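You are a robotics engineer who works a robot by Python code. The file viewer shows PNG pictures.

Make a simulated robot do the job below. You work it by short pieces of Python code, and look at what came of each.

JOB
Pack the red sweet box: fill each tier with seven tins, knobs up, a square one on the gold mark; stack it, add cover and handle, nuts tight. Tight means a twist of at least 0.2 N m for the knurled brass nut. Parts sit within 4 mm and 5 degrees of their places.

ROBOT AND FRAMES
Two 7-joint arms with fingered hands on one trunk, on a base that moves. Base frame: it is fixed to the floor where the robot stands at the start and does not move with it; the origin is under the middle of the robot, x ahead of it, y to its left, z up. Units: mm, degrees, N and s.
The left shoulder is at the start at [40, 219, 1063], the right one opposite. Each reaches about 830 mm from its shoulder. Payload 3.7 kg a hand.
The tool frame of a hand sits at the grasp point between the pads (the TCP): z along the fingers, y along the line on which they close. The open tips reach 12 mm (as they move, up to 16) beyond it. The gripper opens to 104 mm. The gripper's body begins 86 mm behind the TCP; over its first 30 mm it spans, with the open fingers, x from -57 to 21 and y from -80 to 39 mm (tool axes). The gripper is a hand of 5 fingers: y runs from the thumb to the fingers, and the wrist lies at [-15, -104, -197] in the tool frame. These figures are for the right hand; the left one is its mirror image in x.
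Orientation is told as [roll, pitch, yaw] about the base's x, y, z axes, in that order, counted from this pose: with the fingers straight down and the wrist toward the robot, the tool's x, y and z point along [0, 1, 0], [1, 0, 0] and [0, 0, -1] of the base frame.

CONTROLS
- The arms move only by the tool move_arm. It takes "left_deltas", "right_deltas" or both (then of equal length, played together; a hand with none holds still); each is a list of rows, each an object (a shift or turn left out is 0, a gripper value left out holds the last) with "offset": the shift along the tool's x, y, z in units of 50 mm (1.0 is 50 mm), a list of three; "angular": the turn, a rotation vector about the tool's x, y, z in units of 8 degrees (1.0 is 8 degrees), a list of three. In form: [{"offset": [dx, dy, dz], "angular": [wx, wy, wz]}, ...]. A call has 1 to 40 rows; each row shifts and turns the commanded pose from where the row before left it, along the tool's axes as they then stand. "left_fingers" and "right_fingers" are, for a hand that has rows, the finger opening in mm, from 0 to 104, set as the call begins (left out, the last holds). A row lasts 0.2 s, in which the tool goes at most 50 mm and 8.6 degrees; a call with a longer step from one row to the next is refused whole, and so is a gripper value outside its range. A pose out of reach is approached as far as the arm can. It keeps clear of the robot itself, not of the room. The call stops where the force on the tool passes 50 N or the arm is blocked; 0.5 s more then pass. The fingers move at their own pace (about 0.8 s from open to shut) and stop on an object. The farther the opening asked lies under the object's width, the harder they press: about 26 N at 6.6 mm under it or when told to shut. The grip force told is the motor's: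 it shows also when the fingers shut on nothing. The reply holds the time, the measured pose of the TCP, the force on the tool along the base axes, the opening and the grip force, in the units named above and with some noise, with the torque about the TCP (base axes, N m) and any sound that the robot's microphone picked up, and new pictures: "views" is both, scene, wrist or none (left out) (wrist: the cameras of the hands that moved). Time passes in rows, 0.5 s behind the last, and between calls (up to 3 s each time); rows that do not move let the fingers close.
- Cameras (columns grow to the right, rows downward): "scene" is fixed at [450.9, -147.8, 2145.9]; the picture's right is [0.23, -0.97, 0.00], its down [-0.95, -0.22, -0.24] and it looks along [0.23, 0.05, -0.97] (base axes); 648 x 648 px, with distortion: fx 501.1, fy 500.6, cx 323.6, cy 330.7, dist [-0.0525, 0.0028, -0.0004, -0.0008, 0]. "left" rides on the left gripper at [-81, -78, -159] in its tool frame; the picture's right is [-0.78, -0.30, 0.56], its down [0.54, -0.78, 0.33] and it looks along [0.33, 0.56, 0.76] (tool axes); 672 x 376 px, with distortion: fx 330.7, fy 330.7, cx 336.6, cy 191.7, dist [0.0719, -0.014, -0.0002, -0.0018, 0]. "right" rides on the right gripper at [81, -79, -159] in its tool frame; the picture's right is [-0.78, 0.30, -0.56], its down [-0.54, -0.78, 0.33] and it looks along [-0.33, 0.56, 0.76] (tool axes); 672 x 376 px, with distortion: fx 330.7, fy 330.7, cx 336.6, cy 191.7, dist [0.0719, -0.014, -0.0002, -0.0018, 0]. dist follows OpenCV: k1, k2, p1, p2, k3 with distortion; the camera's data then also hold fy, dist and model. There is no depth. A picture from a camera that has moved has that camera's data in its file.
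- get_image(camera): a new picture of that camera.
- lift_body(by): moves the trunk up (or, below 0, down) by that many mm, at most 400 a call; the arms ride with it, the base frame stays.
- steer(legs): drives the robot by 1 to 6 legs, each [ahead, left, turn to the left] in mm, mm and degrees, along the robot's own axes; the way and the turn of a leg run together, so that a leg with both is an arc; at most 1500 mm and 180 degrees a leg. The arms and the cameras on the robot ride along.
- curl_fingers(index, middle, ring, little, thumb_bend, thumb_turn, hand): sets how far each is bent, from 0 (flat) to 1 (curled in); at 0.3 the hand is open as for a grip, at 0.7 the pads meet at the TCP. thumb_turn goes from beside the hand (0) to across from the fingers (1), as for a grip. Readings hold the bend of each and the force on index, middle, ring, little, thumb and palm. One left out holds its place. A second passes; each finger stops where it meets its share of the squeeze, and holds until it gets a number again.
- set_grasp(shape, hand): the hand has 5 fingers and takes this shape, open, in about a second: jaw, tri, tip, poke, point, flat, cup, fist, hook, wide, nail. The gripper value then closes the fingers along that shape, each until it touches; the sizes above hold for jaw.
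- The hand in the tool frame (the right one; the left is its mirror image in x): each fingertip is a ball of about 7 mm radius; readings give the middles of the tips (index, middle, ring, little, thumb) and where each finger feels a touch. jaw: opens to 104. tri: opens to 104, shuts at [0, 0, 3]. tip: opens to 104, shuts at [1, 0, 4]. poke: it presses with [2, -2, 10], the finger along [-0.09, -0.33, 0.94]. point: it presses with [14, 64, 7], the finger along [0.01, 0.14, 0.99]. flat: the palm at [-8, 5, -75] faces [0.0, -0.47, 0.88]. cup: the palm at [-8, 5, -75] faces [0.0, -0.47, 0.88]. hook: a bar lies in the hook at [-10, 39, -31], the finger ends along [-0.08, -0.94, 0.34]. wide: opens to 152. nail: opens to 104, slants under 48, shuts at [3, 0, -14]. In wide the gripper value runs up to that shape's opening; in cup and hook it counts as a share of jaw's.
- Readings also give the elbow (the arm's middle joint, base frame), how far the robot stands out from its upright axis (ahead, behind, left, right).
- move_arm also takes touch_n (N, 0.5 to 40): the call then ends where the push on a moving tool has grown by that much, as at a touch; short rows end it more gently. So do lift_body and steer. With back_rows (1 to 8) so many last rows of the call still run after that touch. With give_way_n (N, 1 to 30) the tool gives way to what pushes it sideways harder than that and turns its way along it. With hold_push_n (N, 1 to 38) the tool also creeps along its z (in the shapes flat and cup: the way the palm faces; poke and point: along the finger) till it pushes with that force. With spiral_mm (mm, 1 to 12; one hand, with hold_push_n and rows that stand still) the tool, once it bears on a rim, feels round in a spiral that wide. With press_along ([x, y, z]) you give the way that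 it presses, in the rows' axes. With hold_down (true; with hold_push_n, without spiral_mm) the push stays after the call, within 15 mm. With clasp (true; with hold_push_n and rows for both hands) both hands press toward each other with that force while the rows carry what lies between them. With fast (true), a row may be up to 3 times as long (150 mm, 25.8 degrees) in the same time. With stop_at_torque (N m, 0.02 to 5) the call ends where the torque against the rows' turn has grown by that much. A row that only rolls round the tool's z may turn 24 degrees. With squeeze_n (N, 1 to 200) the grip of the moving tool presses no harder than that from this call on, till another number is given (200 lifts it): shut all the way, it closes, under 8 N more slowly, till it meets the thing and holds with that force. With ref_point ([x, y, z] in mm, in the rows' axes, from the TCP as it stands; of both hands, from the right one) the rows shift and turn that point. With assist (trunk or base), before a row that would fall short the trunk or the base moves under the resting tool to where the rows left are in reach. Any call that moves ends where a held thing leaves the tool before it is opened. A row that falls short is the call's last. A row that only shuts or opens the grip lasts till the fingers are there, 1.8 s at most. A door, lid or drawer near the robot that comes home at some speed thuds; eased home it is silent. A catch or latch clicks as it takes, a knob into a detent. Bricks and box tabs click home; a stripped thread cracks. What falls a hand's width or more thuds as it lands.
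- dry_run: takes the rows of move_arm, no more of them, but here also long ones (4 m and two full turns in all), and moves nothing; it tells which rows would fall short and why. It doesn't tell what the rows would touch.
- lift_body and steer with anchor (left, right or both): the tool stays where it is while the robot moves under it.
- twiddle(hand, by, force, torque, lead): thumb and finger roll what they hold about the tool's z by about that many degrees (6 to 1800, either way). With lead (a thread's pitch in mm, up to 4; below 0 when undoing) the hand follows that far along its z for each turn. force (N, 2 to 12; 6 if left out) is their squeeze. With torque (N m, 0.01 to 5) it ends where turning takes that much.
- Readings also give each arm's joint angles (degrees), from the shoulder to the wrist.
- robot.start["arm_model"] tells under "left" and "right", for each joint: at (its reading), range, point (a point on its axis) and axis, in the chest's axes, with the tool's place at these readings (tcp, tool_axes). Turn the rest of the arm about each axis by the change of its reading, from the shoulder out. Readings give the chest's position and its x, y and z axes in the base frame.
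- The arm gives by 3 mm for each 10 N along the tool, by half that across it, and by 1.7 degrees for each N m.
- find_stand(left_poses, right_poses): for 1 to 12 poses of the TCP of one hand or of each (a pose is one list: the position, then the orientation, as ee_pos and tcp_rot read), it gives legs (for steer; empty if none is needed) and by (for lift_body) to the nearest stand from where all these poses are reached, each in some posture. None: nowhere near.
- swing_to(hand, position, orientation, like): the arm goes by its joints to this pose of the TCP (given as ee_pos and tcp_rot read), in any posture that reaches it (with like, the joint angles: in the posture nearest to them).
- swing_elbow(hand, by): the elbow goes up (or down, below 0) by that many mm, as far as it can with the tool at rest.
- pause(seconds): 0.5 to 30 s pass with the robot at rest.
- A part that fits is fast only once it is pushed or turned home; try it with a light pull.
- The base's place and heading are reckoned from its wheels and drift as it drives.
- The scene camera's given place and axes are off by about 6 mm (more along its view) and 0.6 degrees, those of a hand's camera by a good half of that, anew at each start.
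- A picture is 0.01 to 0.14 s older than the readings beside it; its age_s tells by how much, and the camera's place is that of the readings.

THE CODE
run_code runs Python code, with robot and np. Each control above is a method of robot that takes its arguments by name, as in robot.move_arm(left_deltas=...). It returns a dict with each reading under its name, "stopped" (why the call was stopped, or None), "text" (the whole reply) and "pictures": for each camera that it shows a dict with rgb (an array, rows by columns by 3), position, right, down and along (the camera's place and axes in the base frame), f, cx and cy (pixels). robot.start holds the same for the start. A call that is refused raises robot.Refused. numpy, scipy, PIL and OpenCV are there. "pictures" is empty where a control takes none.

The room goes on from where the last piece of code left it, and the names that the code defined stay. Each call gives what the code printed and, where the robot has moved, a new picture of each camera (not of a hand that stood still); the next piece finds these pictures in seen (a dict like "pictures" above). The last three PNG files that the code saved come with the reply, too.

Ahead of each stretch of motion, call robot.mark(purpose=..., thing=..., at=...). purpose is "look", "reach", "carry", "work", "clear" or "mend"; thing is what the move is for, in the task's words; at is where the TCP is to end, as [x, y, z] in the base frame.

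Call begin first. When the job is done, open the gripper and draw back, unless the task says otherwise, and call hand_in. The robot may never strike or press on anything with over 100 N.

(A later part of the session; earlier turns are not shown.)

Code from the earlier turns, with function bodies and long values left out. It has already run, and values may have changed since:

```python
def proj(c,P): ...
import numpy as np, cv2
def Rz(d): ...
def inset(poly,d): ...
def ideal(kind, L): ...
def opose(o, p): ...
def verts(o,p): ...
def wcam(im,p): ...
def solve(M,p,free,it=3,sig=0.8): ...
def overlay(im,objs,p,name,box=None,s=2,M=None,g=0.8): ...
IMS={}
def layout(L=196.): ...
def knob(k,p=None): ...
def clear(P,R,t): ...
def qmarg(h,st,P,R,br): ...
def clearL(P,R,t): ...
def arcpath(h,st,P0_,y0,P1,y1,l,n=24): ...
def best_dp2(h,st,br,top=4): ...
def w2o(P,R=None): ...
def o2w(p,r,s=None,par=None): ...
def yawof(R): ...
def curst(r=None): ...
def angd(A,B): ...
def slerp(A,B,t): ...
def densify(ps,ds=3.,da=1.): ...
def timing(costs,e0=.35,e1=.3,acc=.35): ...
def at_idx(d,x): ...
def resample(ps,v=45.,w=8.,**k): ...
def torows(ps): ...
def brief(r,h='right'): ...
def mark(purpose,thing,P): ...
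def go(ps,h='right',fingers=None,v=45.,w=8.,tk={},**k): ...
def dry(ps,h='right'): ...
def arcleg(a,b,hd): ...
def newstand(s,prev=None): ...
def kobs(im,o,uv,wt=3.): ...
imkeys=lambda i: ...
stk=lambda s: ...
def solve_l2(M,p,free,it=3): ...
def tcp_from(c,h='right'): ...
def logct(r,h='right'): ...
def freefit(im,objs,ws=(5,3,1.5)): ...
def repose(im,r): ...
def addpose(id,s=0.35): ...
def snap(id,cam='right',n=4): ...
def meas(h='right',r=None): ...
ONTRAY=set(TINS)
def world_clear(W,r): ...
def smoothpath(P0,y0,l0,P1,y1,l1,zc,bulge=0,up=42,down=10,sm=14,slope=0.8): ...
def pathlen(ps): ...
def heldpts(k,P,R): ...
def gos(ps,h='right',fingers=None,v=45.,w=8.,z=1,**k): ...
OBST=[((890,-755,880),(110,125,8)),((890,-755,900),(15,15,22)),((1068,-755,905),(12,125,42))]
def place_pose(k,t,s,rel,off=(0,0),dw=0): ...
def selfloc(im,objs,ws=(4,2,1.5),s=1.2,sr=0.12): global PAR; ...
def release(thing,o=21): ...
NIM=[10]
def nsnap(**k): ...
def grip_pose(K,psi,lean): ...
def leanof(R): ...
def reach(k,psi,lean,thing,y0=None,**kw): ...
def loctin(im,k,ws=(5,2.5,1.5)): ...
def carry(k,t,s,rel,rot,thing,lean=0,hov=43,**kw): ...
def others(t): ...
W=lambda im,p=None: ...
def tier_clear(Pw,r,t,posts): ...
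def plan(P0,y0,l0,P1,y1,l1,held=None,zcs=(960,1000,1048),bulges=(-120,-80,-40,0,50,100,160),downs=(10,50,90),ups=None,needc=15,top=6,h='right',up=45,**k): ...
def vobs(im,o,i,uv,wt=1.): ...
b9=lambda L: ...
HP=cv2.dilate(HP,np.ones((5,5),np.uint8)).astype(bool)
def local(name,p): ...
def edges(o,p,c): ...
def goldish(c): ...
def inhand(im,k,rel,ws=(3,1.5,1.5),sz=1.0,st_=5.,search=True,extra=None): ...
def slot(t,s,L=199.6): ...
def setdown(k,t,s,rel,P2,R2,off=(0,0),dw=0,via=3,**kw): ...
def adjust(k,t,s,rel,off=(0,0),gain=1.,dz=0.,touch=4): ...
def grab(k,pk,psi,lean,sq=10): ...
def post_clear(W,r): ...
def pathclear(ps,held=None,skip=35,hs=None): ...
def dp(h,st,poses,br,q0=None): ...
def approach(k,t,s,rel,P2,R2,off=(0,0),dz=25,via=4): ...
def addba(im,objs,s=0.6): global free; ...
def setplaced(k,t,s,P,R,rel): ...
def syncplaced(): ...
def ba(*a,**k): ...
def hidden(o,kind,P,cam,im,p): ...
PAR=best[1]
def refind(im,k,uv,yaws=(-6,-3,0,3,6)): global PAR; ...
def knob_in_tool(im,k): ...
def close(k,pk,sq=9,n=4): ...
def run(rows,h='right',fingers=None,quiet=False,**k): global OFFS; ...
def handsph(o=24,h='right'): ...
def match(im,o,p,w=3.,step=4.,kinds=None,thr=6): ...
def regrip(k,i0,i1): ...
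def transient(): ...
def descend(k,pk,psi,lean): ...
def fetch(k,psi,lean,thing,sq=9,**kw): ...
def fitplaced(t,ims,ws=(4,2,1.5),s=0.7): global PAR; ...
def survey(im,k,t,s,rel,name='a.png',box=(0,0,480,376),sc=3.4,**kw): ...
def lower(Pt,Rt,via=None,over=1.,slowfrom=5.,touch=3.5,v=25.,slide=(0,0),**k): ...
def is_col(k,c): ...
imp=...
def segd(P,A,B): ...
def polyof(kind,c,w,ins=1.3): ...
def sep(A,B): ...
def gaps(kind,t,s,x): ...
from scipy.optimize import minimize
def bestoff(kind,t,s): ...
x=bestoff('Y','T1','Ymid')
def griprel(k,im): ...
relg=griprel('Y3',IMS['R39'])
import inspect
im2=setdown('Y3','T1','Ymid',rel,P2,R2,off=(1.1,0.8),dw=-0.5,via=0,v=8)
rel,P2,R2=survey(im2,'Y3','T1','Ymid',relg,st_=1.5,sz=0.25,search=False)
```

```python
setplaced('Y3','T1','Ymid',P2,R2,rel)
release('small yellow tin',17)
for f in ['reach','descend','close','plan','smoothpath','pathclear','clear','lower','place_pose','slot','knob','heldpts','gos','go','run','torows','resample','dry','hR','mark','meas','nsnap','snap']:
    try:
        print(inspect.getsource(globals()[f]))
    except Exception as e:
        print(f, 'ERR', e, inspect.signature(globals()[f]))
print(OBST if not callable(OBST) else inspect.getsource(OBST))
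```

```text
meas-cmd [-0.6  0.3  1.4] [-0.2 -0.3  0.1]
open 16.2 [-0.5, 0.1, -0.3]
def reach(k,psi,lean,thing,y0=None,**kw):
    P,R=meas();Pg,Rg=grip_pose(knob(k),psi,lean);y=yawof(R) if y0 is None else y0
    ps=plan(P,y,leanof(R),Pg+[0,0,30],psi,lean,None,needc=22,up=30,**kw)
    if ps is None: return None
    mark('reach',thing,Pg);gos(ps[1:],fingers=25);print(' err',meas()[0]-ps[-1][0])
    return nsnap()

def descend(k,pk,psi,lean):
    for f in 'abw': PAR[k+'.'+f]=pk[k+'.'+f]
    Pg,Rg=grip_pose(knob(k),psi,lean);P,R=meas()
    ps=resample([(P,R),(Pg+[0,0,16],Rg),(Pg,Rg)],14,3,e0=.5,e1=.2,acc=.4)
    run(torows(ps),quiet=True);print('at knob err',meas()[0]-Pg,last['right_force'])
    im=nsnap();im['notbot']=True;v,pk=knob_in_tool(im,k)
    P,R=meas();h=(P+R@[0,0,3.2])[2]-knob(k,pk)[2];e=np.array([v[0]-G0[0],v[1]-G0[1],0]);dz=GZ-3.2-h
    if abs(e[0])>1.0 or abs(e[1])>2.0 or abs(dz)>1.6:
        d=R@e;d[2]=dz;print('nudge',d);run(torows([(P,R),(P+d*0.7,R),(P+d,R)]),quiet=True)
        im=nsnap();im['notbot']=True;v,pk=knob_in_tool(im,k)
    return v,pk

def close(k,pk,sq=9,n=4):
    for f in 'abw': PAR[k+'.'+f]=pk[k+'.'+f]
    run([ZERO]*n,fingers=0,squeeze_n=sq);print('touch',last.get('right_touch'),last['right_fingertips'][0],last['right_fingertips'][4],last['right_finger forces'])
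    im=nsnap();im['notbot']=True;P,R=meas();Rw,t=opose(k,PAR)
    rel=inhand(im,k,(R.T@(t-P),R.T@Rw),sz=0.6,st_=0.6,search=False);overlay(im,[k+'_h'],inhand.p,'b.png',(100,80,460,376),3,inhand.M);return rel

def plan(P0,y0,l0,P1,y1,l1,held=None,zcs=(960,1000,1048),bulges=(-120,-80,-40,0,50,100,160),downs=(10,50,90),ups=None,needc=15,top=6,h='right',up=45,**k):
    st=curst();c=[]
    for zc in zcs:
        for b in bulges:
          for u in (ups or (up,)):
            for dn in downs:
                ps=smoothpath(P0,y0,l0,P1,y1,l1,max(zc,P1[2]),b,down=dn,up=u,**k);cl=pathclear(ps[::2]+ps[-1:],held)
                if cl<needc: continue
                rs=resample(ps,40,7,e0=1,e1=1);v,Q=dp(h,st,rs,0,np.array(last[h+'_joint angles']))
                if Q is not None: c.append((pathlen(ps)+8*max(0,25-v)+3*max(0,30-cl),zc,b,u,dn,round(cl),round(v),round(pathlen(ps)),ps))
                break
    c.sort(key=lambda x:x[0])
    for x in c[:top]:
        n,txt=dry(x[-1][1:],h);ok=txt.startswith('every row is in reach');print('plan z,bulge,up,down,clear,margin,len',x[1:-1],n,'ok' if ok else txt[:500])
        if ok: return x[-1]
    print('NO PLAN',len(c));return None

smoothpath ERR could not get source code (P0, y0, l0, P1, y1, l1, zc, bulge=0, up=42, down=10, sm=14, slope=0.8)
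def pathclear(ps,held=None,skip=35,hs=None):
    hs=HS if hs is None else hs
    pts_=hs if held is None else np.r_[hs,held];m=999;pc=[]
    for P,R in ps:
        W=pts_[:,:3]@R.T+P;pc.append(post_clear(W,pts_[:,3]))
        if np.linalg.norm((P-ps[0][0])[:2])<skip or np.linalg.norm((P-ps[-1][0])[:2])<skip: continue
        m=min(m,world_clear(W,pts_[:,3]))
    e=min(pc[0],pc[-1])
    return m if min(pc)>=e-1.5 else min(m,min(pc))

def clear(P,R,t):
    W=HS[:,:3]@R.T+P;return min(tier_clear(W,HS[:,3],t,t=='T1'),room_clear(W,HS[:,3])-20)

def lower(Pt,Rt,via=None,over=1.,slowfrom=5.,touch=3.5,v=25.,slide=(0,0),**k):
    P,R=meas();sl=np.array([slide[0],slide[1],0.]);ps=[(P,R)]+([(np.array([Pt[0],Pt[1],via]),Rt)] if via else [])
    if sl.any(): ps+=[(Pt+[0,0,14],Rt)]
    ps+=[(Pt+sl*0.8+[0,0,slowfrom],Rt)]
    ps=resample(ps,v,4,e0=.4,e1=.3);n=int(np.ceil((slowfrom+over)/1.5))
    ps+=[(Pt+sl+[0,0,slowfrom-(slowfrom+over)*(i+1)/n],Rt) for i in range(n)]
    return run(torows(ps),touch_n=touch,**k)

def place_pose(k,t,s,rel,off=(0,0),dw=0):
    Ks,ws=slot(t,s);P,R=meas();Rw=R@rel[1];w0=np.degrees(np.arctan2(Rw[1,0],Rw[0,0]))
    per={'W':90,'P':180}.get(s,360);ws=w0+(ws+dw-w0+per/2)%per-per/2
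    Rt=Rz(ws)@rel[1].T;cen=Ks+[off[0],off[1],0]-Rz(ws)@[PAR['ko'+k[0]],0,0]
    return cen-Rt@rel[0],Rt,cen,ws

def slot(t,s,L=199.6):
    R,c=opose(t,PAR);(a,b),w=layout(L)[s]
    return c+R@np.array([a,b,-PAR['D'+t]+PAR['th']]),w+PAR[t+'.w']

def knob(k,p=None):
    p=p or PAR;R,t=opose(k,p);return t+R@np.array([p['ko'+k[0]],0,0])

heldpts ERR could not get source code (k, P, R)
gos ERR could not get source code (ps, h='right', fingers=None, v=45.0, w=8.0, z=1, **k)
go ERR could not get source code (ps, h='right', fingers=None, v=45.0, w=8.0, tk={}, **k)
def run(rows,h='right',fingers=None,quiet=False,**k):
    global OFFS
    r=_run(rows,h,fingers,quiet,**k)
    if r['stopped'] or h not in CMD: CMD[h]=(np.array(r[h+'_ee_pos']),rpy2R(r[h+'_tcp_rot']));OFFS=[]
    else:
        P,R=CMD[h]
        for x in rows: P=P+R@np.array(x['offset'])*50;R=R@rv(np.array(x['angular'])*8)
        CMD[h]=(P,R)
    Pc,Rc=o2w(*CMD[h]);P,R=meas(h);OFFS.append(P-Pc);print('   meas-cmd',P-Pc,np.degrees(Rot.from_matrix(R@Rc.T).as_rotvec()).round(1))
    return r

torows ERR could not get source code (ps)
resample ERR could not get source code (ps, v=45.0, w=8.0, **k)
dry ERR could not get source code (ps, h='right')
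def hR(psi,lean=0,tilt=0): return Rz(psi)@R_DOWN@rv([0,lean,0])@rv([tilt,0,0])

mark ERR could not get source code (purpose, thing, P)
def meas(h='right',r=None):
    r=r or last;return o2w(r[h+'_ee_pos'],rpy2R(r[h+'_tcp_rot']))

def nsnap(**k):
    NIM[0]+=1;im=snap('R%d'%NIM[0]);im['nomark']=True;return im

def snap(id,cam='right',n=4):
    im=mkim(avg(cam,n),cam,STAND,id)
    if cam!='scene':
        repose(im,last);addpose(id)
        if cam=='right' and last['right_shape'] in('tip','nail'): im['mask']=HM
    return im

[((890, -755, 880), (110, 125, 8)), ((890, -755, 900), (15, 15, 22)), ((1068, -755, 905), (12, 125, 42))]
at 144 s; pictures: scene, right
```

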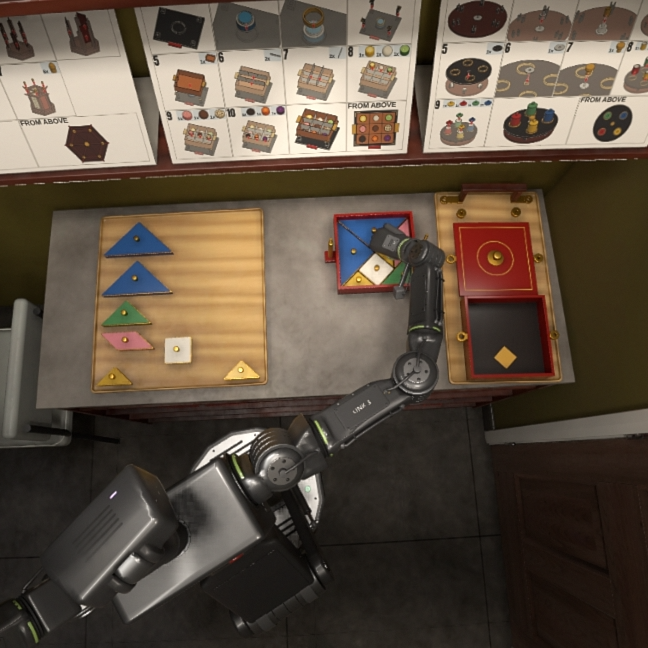

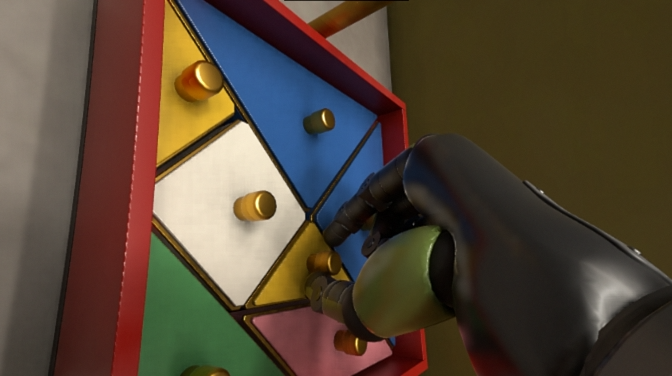

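```python
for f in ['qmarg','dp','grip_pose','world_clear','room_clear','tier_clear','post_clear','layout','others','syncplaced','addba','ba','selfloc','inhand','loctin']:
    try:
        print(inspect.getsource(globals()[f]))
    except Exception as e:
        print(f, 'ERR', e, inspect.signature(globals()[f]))
for k in sorted(ONTRAY): print(k,knob(k),PAR[k+'.w'])
for s in layout(199.6): print(s,slot('T2',s))
print({k:round(v,2) for k,v in PAR.items() if k.startswith('T2') or k.startswith('T1') or not '.' in k})
```

```text
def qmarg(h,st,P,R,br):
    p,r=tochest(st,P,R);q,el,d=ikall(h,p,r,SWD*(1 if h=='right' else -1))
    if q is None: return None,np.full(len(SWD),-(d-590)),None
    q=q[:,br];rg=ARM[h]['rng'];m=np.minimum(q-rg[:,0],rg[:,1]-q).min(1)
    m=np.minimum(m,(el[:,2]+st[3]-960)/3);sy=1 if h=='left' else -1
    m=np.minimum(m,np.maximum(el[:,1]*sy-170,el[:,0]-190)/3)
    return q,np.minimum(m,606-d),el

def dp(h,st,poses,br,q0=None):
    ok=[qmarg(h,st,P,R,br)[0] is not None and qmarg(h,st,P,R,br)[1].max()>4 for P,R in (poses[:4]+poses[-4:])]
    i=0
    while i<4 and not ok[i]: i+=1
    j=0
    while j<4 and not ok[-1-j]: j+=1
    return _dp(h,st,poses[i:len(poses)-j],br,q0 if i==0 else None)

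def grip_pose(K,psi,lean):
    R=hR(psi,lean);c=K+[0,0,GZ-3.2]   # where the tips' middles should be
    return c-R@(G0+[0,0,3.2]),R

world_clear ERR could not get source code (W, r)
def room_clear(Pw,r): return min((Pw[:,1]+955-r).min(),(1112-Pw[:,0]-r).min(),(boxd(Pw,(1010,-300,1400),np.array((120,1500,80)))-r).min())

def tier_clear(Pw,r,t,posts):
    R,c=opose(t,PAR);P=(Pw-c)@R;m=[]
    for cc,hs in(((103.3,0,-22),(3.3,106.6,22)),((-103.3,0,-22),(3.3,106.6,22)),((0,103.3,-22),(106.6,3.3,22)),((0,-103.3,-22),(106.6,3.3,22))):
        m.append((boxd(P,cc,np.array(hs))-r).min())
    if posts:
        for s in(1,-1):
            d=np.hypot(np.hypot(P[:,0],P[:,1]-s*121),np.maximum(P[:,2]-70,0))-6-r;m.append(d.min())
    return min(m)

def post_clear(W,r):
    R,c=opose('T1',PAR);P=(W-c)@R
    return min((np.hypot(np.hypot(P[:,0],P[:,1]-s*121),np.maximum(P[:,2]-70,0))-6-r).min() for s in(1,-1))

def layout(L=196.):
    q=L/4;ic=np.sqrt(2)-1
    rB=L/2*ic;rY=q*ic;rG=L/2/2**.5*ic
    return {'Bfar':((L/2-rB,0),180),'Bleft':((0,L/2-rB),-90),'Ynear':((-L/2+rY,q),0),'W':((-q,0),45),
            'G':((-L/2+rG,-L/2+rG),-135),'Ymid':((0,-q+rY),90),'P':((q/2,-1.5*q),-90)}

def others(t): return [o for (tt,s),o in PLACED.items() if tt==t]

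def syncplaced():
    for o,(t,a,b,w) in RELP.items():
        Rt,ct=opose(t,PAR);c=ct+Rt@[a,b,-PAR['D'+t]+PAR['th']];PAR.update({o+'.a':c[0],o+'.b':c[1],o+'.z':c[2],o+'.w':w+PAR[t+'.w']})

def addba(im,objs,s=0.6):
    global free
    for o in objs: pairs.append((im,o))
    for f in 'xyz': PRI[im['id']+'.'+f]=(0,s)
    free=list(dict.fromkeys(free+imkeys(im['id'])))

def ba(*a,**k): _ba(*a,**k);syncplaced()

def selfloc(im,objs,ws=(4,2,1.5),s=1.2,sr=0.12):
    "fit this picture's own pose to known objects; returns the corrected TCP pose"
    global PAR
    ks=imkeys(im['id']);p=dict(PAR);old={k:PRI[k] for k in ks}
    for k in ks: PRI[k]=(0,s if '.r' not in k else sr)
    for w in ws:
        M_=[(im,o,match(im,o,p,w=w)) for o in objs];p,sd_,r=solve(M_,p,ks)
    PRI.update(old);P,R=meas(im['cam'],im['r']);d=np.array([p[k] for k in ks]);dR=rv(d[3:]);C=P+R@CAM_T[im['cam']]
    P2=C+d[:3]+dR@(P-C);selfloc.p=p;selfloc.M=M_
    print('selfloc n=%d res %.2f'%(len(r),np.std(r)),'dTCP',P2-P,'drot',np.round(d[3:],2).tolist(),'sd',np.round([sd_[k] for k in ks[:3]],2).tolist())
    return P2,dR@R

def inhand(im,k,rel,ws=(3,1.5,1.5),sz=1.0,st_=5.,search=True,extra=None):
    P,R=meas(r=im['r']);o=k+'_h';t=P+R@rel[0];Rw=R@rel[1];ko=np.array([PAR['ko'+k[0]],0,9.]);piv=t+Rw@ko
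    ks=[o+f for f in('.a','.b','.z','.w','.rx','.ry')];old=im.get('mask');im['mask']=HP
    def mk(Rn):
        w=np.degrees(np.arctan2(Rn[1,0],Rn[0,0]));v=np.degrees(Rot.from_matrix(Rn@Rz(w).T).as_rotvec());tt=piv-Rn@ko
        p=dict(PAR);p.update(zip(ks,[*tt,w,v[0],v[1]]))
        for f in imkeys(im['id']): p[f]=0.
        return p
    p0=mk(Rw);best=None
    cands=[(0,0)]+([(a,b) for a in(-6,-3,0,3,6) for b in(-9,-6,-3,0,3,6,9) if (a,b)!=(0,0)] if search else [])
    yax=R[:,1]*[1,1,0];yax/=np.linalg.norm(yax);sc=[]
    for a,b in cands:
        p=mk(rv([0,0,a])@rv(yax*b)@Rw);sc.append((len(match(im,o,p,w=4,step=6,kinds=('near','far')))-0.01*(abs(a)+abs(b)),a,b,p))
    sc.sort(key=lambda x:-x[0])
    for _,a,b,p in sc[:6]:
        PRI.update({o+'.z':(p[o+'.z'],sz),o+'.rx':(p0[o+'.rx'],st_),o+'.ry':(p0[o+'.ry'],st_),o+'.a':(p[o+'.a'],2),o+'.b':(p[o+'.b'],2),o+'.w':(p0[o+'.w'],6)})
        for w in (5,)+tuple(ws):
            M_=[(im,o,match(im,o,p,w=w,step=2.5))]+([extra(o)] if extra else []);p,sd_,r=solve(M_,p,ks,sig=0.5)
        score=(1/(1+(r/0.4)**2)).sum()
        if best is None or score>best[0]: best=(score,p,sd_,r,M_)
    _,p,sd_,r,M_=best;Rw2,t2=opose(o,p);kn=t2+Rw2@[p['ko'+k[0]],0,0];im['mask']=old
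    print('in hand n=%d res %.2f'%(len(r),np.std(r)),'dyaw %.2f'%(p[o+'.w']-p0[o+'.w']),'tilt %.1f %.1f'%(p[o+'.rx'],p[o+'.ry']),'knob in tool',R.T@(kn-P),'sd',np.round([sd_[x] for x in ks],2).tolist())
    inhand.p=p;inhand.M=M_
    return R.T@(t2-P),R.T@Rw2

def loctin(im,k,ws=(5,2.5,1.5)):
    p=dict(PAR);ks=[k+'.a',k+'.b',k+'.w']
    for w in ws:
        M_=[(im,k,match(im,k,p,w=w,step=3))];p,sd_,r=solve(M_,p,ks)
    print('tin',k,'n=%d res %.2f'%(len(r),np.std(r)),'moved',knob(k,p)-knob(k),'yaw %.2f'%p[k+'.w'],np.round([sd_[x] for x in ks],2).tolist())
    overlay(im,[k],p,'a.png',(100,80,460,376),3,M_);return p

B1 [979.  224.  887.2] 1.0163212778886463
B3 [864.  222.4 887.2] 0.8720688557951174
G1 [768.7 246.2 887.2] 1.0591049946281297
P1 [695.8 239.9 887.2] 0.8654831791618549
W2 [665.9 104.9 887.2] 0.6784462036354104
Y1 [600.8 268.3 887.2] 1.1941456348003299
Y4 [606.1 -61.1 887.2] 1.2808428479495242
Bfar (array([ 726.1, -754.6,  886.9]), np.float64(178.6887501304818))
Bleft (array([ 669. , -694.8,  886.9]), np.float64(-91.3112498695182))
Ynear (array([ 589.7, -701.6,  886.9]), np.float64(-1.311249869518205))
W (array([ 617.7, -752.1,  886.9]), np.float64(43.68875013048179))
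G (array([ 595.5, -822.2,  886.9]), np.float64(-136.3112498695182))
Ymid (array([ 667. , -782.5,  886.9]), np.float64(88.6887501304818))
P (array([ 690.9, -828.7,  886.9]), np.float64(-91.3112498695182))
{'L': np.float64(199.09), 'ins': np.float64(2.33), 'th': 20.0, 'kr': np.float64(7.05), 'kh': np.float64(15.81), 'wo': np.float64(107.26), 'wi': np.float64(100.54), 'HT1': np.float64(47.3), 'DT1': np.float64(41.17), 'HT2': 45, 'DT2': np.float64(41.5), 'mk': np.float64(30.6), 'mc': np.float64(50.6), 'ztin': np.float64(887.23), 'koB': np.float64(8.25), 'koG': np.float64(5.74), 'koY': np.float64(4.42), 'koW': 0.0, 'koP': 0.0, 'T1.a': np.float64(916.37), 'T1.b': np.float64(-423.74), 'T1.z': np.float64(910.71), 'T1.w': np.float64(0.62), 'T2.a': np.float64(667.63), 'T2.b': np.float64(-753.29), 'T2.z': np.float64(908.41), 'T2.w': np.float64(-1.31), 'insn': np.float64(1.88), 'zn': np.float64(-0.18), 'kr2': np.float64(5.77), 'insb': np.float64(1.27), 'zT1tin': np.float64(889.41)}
at 144 s; pictures: none, as the robot has not moved
```

```python
st=curst()
def mg(K,psi,lean):
    Pg,Rg=grip_pose(K,psi,lean);return min(qmarg('right',st,Pg+[0,0,dz],Rg,0)[1].max() for dz in(0,45))
def table(k,t,s,rots,psis=range(45,200,15),leans=(0,-15,-30)):
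    for rot in rots:
      for psi in psis:
        o=[]
        for l in leans:
            Pg,Rg=grip_pose(slot(t,s)[0],psi+rot,l)
            o.append('%4.0f/%4.0f/%3.0f'%(mg(knob(k),psi,l),mg(slot(t,s)[0],psi+rot,l),clear(Pg,Rg,t)))
        print(k,s,'rot',rot,'psi',psi,'->',psi+rot,' | '.join(o))
table('W2','T2','W',(-135,-45),range(30,135,15))
print(yawof(meas()[1]),leanof(meas()[1]))
```

```text
W2 W rot -135 psi 30 -> -105   14/  32/ 20 |   18/  31/ 30 |   22/ -23/ 39
W2 W rot -135 psi 45 -> -90   14/  30/ 20 |   14/  34/ 30 |   17/  27/ 40
W2 W rot -135 psi 60 -> -75   16/  30/ 20 |   13/  31/ 31 |   11/  37/ 38
W2 W rot -135 psi 75 -> -60   20/  31/ 22 |   13/  29/ 31 |    8/  31/ 35
W2 W rot -135 psi 90 -> -45   25/  25/ 21 |   15/  29/ 25 |    8/  26/ 28
W2 W rot -135 psi 105 -> -30   31/  21/ 17 |   20/  30/ 19 |   10/  23/ 21
W2 W rot -135 psi 120 -> -15   38/  22/ 14 |   25/  24/ 15 |   15/  24/ 16
W2 W rot -45 psi 30 -> -15   14/  22/ 14 |   18/  24/ 15 |   22/  24/ 16
W2 W rot -45 psi 45 -> 0   14/  -5/ 14 |   14/  21/ 13 |   17/  24/ 12
W2 W rot -45 psi 60 -> 15   16/ -48/ 15 |   13/  20/ 13 |   11/  17/ 10
W2 W rot -45 psi 75 -> 30   20/ -73/ 18 |   13/ -24/ 15 |    8/  21/ 10
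W2 W rot -45 psi 90 -> 45   25/ -96/ 22 |   15/ -52/ 18 |    8/   2/ 11
W2 W rot -45 psi 105 -> 60   31/-115/ 28 |   20/ -79/ 22 |   10/ -48/ 15
W2 W rot -45 psi 120 -> 75   38/-129/ 32 |   25/-103/ 28 |   15/ -82/ 20
59.64780401513249 -20.498975656972863
at 144 s; pictures: none, as the robot has not moved
```

```python
rel=fetch('W2',30,-15,'white square tin',sq=12);relg=rel
```

```text
plan z,bulge,up,down,clear,margin,len (1048, 50, 30, 10, 31, 16, 744) 17 ok
R t=149.0 stop= None P [665.5 106.6 933.7] yaw 30.2 z-axis [  7.3 -12.8] F [0.4, -1.2, -0.5] M [-0.01, 0.05, -0.01] open 22.0 grip 0.1 q [ 101   31 -108  126   54  -92   93] elb [ 699. -160. 1208.]
   meas-cmd [-2.4  0.6  2.1] [-0.2 -0.   0.3]
 err [-1.1  0.5  3.8]
tin W2 n=146 res 0.23 moved [-1.  -0.9  0. ] yaw 0.58 [0.08, 0.11, 0.24]
   meas-cmd [-1.2 -0.2  1.9] [-0.3  0.1 -0. ]
at knob err [ 1.2 -0.7 -0.3] [0.5, 0.7, 0.5]
knob in tool [ 1.3 -0.7  2.9] tips above lid 9.3 n 26 res 0.24 tips [1.1, 19.5, 4.0] [0.3, -20.5, 2.8]
nudge [-0.1  1.2  0.2]
   meas-cmd [-0.3  0.5  1.4] [-0.3  0.1 -0. ]
knob in tool [ 1.1 -1.7  2.9] tips above lid 9.0 n 24 res 0.20 tips [1.1, 19.5, 4.0] [0.3, -20.5, 2.8]
R t=152.5 stop= None P [667.6 106.3 899.4] yaw 29.6 z-axis [  7.2 -13. ] F [-0.1, -0.4, 0.9] M [0.05, 0.05, -0.01] open 7.4 grip 6.1 q [  96   30 -111  125   49  -91   95] elb [ 700. -158. 1186.]
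   meas-cmd [-0.3  0.5  1.5] [-0.3  0.1 -0. ]
touch [[0.2, 5.7, 6.0], None, None, None, [0.0, -8.1, 3.1]] [1.4, 9.8, 3.6] [-0.4, -14.0, 4.1] [6.2, 0.0, 0.0, 0.1, 5.7, 0.1]
in hand n=53 res 0.25 dyaw -2.19 tilt -0.3 -0.2 knob in tool [ 2.8 -1.8 11.6] sd [0.28, 0.24, 0.36, 0.35, 0.39, 0.22]
at 153 s; pictures: scene, right, a.png, b.png
```

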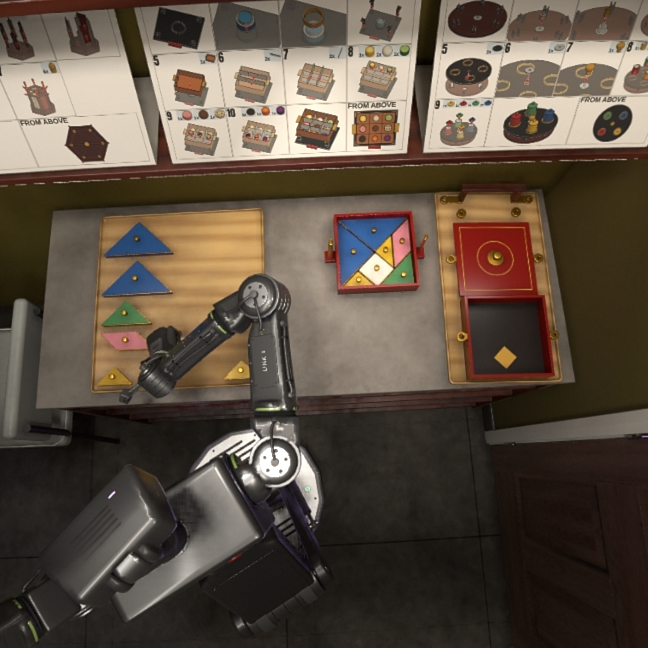

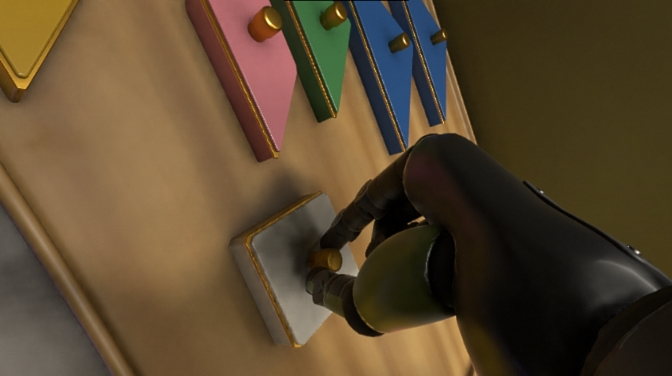

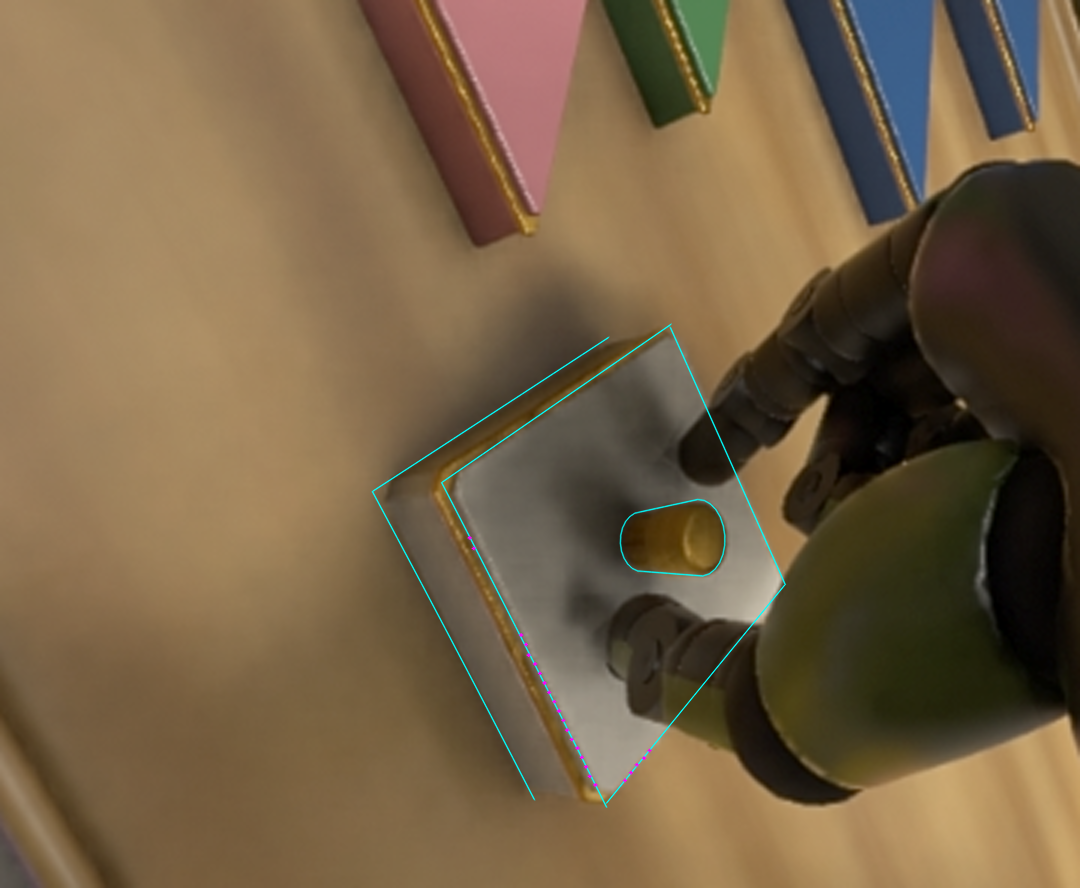

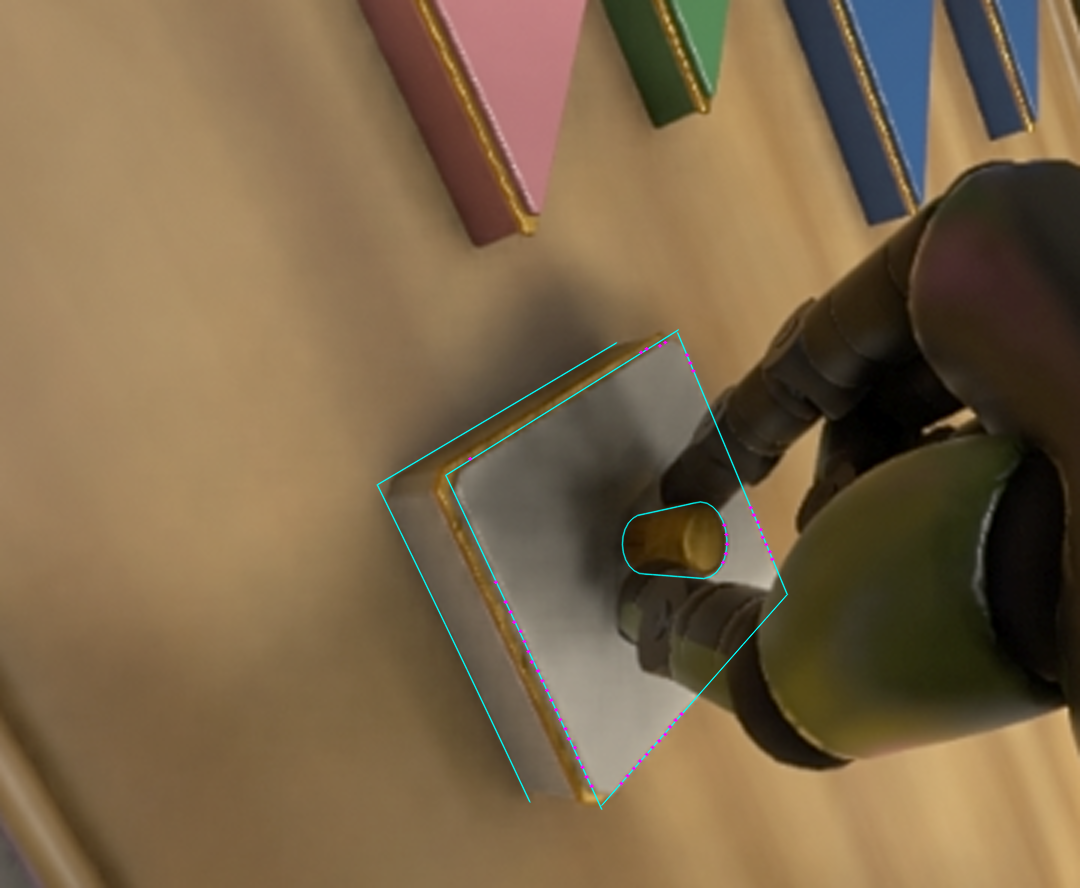

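```python
last=robot.pause(seconds=0.5);print(last['text'][:1500])
```

```text
clock: 153.0
left_ee_pos: [291.2, 487.1, 1273.0]
left_tcp_rot: [-0.1, 0.2, 45.6]
left_force: [0.0, 0.8, -0.1]
left_mean force: [0.25, -0.12, 0.1]
left_moment: [-0.01, -0.01, 0.01]
left_opening: 103.6
left_grasp_force: 0.0
left_shape: jaw
left_bend: [0.3, 0.3, 0.3, 0.3, 0.3, 0.97]
left_finger forces: [0.1, 0.1, 0.0, 0.0, 0.0, 0.0]
left_fingertips: [[-6.6, 57.9, 3.9], [11.2, 59.5, 4.3], [28.3, 60.2, -0.3], [43.9, 57.2, -19.1], [0.5, -58.6, 1.7]]
left_joint angles: [7.1, 130.4, 38.2, 112.7, 122.4, -78.3, 42.8]
left_elbow: [-67.7, 401.7, 1375.2]
right_ee_pos: [616.1, 282.9, 899.4]
right_tcp_rot: [-15.0, 0.2, 45.1]
right_force: [0.0, 0.0, -0.3]
right_mean force: [0.01, 0.09, 0.19]
right_moment: [0.01, -0.01, 0.01]
right_opening: 7.4
right_grasp_force: 5.1
right_shape: tip
right_bend: [0.66, 1.0, 1.0, 1.0, 0.66, 1.0]
right_finger forces: [6.3, 0.0, 0.0, 0.0, 5.6, 0.0]
right_fingertips: [[1.4, 9.8, 3.6], [-9.5, -1.9, -56.8], [-24.6, -6.3, -64.5], [-36.4, -6.5, -70.3], [-0.4, -14.0, 4.1]]
right_touch: [[1.2, 5.8, 5.7], -, -, -, [-0.2, -8.3, 3.6]]
right_joint angles: [96.4, 30.5, -110.6, 125.2, 48.9, -90.8, 95.2]
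right_elbow: [717.7, 36.4, 1186.2]
trunk travel left (down, up): [-399.0, 73.0]
robot x, y, heading: [234.9, 67.8, 45.5]
stands out: [468.0, 346.0, 533.0, 433.0]
chest position: [231.7, 66.6, 1159.6]
chest axes: [[0.7011, 0.7131, -0.0011], [-0.7131, 0.7011, -0.0008], [0.0002, 0.0013, 1.0]]
at 153 s; pictures: scene
```

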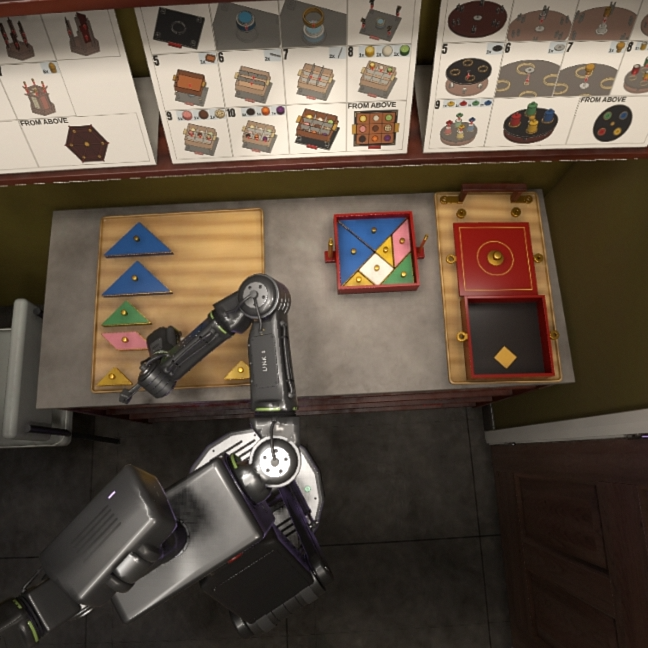

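```python
imp=carry('W2','T2','W',rel,-45,'white square tin',lean=-15,needc=20,ups=(45,),hov=42)
if imp is not None:
    overlay(imp,['T2'],PAR,'a.png',(0,0,672,376),2.5,None,g=0.65)
```

```text
plan z,bulge,up,down,clear,margin,len (1000, 160, 45, 10, 57, 12, 1020) 23 ok
R t=159.3 stop= None P [ 621.3 -752.7  943.5] yaw -16.6 z-axis [ -3.8 -13.7] F [0.0, 0.2, -0.5] M [0.02, 0.01, -0.01] open 8.1 grip 12.0 q [118 135 -82  65  66 -67 -34] elb [ 342. -467. 1069.]
   meas-cmd [1.  0.4 2.9] [ 0.2 -0.3 -0.1]
 err [ 1.7 -0.3 -3.4] [11.3, 0.1, 0.0, 0.0, 11.4, 0.1] [[1.3, 6.2, 3.5], None, None, None, [0.0, -7.9, 3.0]]
at 159 s; pictures: scene, right, left, a.png
```

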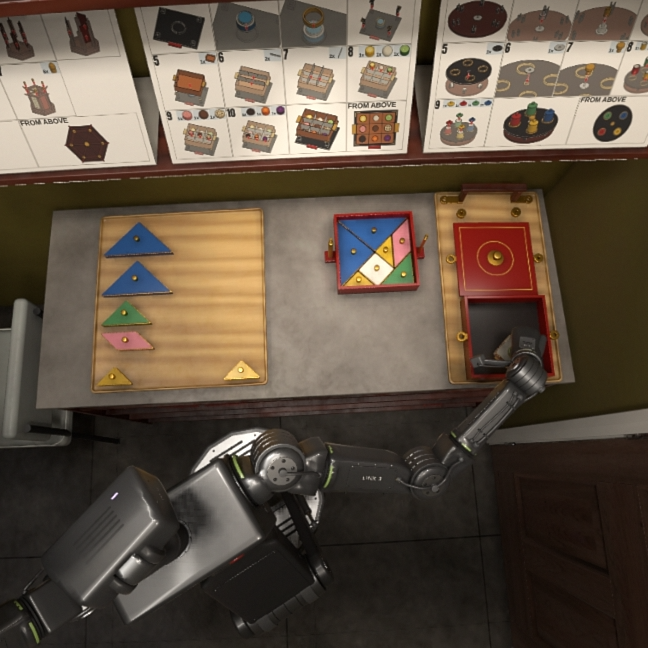

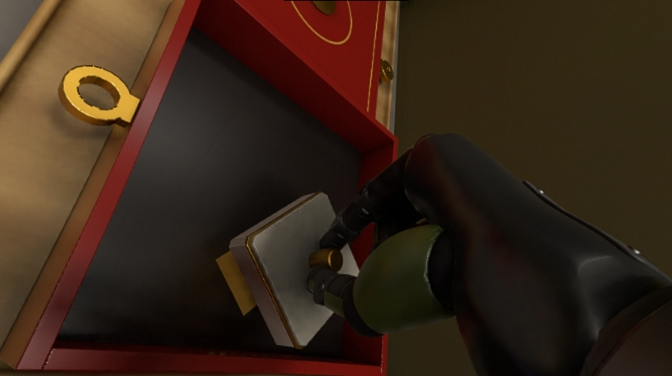

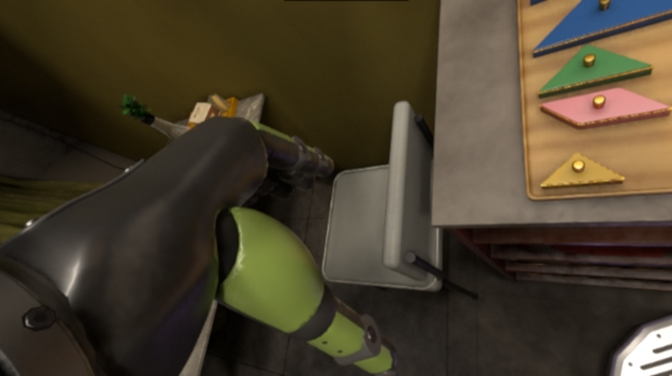

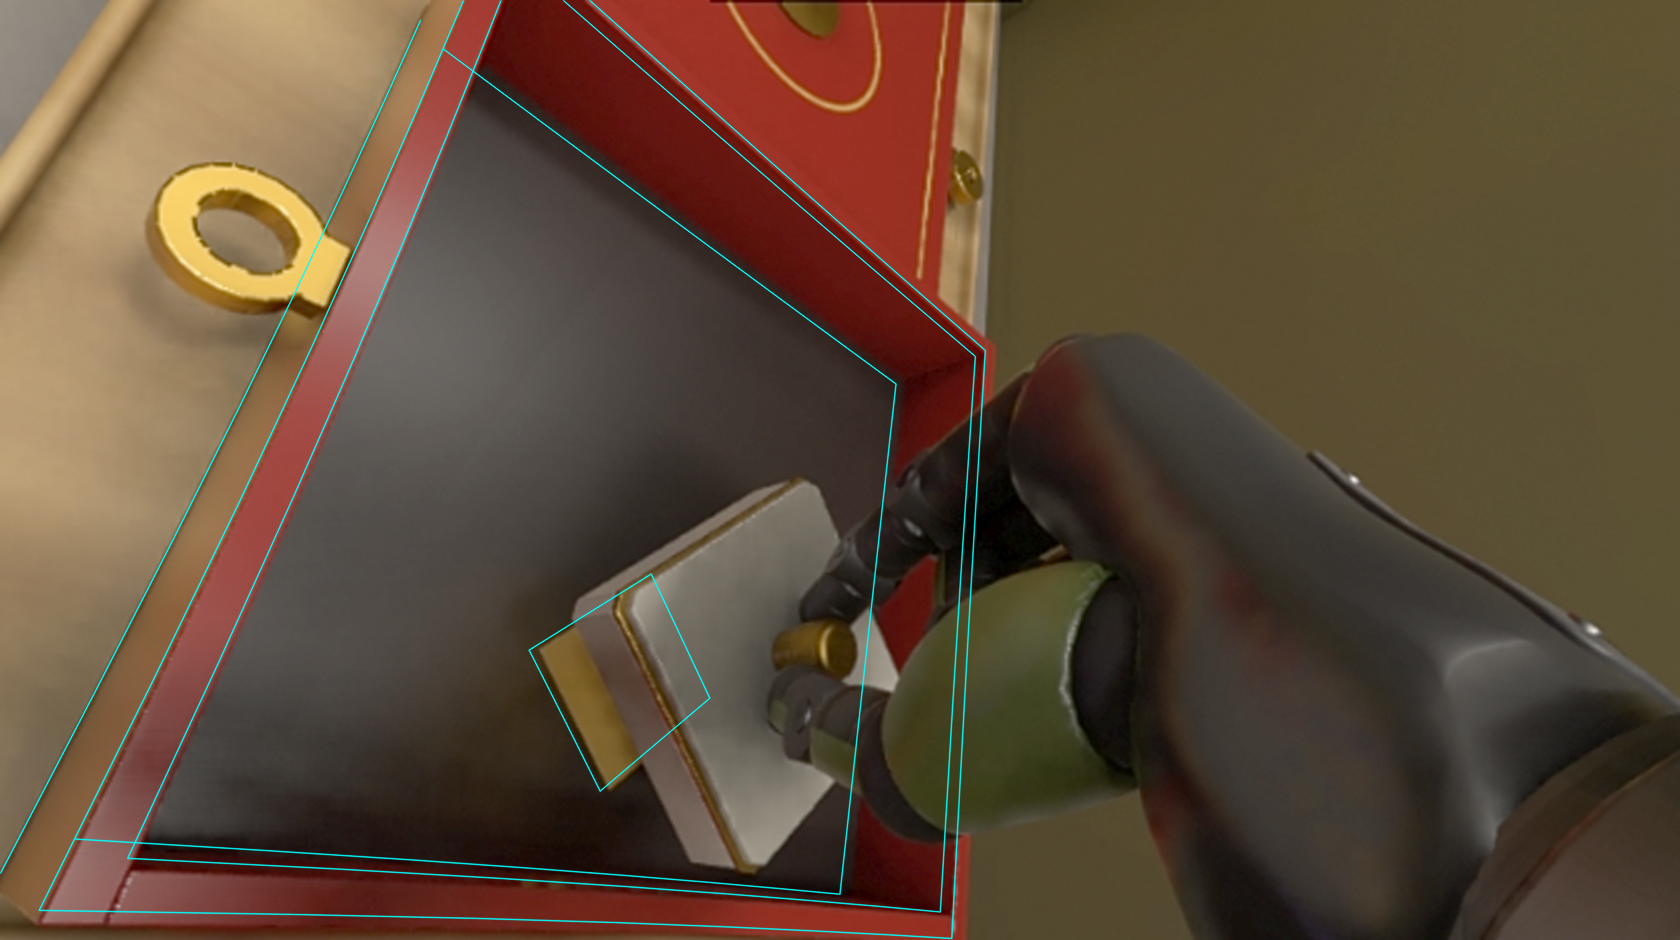

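```python
imp['notbot']=True
rel=inhand(imp,'W2',relg,sz=0.25,st_=1.5,search=False);ph=inhand.p
def heldmask(im,k,ph):
    uv=proj(wcam(im,ph),verts(k+'_h',ph));m=np.zeros((376,672),np.uint8);cv2.fillConvexPoly(m,cv2.convexHull(np.clip(uv,-2000,2000).astype(np.int32)),1)
    im['mask']=HP|cv2.dilate(m,np.ones((9,9),np.uint8)).astype(bool)
heldmask(imp,'W2',ph)
imp['kinds']=('rimo_n','rimo_f','rimi_n','rimi_f','floor','mark');imp['nomark']=False
p=dict(PAR);ks=['T2.a','T2.b','T2.z','T2.w','DT2']
for w in (6,4,2,1.5):
    M_=[(imp,'T2',match(imp,'T2',p,w=w,step=3))];p,sd_,r=solve(M_,p,ks)
    print(len(r),np.std(r).round(2),[(k,round(p[k],2),round(sd_[k],2)) for k in ks])
overlay(imp,['T2'],p,'a.png',(0,0,448,376),3.4,M_,g=0.65)
```

```text
in hand n=22 res 0.12 dyaw -0.10 tilt 0.3 0.5 knob in tool [ 2.  -1.9 11.8] sd [0.14, 0.31, 0.24, 0.42, 0.35, 0.35]
133 0.83 [('T2.a', np.float64(666.45), np.float64(0.09)), ('T2.b', np.float64(-752.56), np.float64(0.07)), ('T2.z', np.float64(914.14), np.float64(0.22)), ('T2.w', np.float64(-1.35), np.float64(0.05)), ('DT2', np.float64(39.95), np.float64(0.3))]
133 1.05 [('T2.a', np.float64(666.15), np.float64(0.13)), ('T2.b', np.float64(-752.54), np.float64(0.07)), ('T2.z', np.float64(914.23), np.float64(0.23)), ('T2.w', np.float64(-1.36), np.float64(0.06)), ('DT2', np.float64(39.41), np.float64(0.32))]
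113 0.3 [('T2.a', np.float64(666.78), np.float64(0.3)), ('T2.b', np.float64(-752.61), np.float64(0.09)), ('T2.z', np.float64(913.78), np.float64(0.3)), ('T2.w', np.float64(-1.27), np.float64(0.07)), ('DT2', np.float64(40.02), np.float64(0.41))]
115 0.2 [('T2.a', np.float64(666.78), np.float64(0.15)), ('T2.b', np.float64(-752.6), np.float64(0.07)), ('T2.z', np.float64(913.78), np.float64(0.24)), ('T2.w', np.float64(-1.28), np.float64(0.06)), ('DT2', np.float64(39.99), np.float64(0.34))]
at 159 s; pictures: a.png
```

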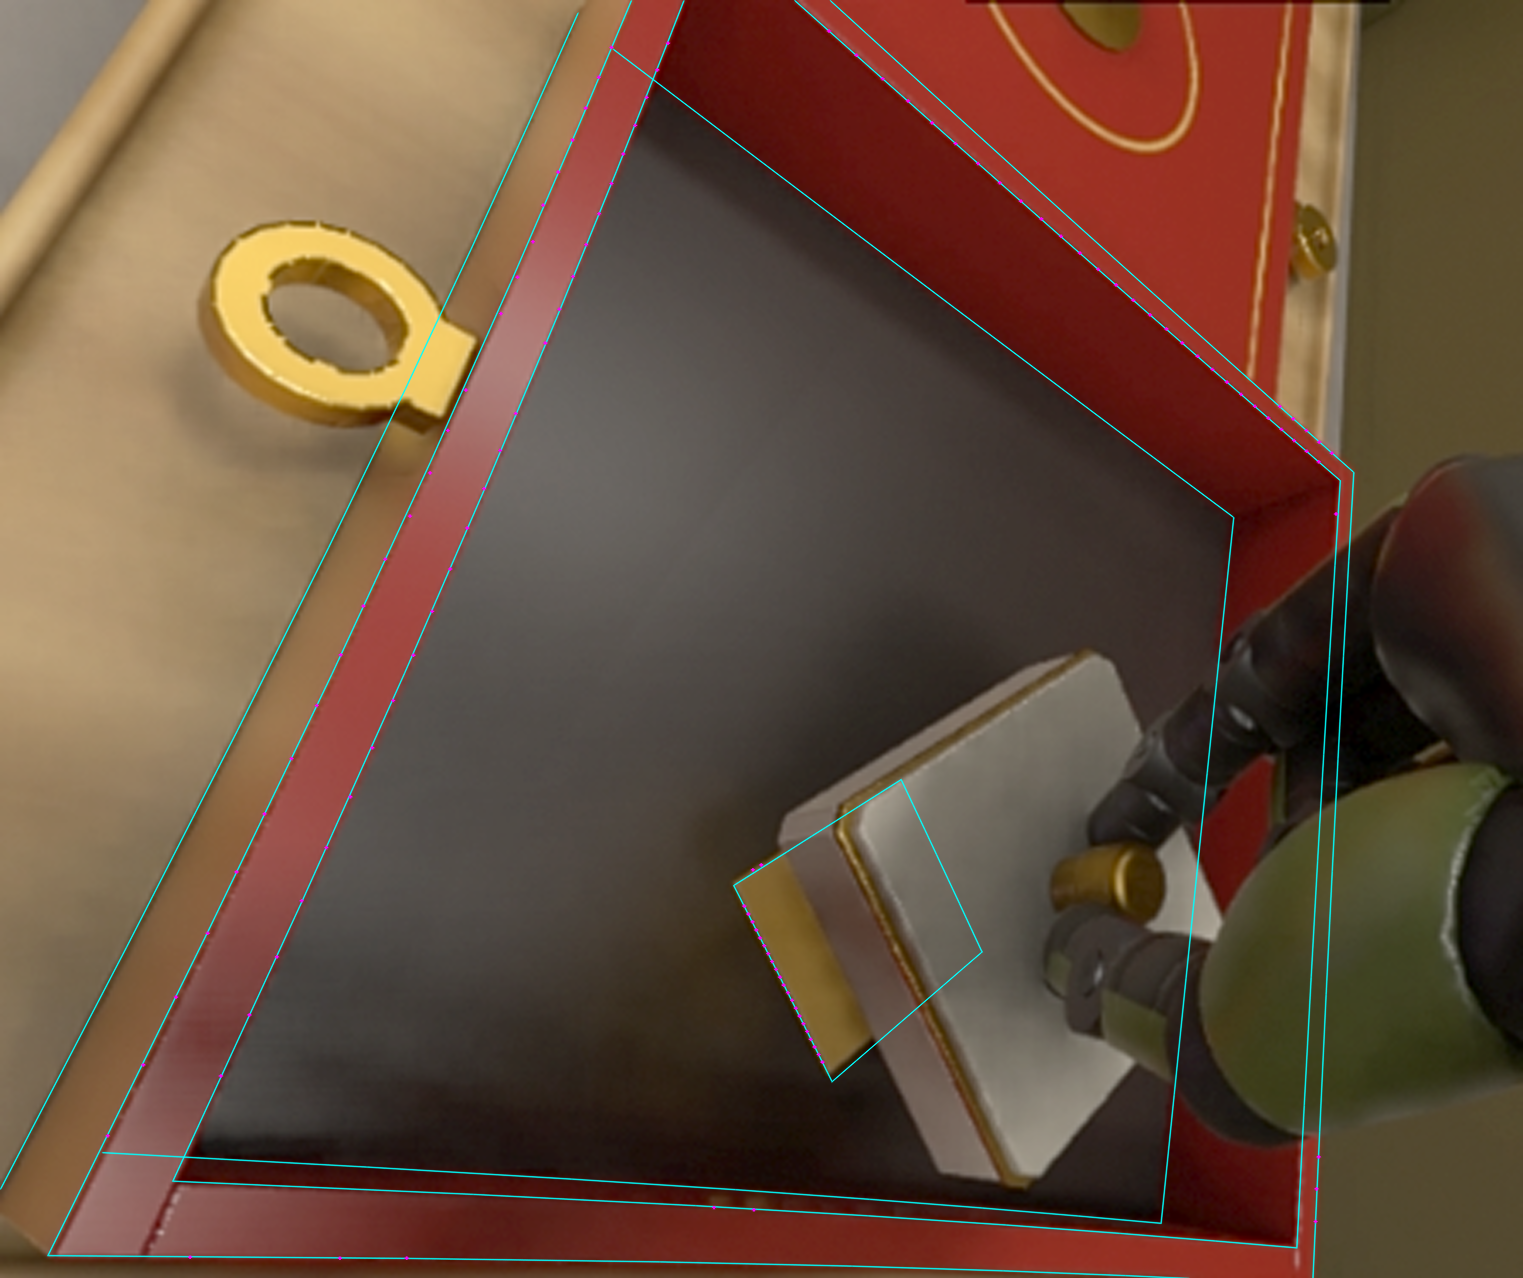

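```python
p=dict(PAR);p['DT2']=41.0;p['HT2']=47.0;ks=['T2.a','T2.b','T2.z','T2.w']
p.update({'T2.a':666.8,'T2.b':-752.6,'T2.z':913.8})
for w in (2,1.5):
    M_=[(imp,'T2',match(imp,'T2',p,w=w,step=2))];p,sd_,r=solve(M_,p,ks)
    print(len(r),np.std(r).round(2),[(k,round(p[k],2),round(sd_[k],2)) for k in ks])
for k in ks+['DT2','HT2']: PAR[k]=p[k]
rel,P2,R2=survey(imp,'W2','T2','W',relg,st_=1.5,sz=0.25,search=False,box=(150,150,448,376),sc=5)
print(bestoff('W','T2','W'))
```

```text
129 0.42 [('T2.a', np.float64(667.18), np.float64(0.14)), ('T2.b', np.float64(-752.62), np.float64(0.08)), ('T2.z', np.float64(913.79), np.float64(0.25)), ('T2.w', np.float64(-1.22), np.float64(0.06))]
130 0.38 [('T2.a', np.float64(667.29), np.float64(0.16)), ('T2.b', np.float64(-752.65), np.float64(0.08)), ('T2.z', np.float64(913.69), np.float64(0.26)), ('T2.w', np.float64(-1.23), np.float64(0.06))]
in hand n=22 res 0.12 dyaw -0.10 tilt 0.3 0.5 knob in tool [ 2.  -1.9 11.8] sd [0.14, 0.31, 0.24, 0.42, 0.35, 0.35]
selfloc n=111 res 0.29 dTCP [ 0.2 -0.  -0.2] drot [0.01, -0.04, -0.0] sd [0.34, 0.25, 0.44]
knob - slot [ 2.1 -1.6 38.7] yaw err -0.26 tilt [0.3 0.5]
best offset [ 12.5  -0.3 -45. ] gaps []
[ 12.5  -0.3 -45. ]
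at 159 s; pictures: a.png
```

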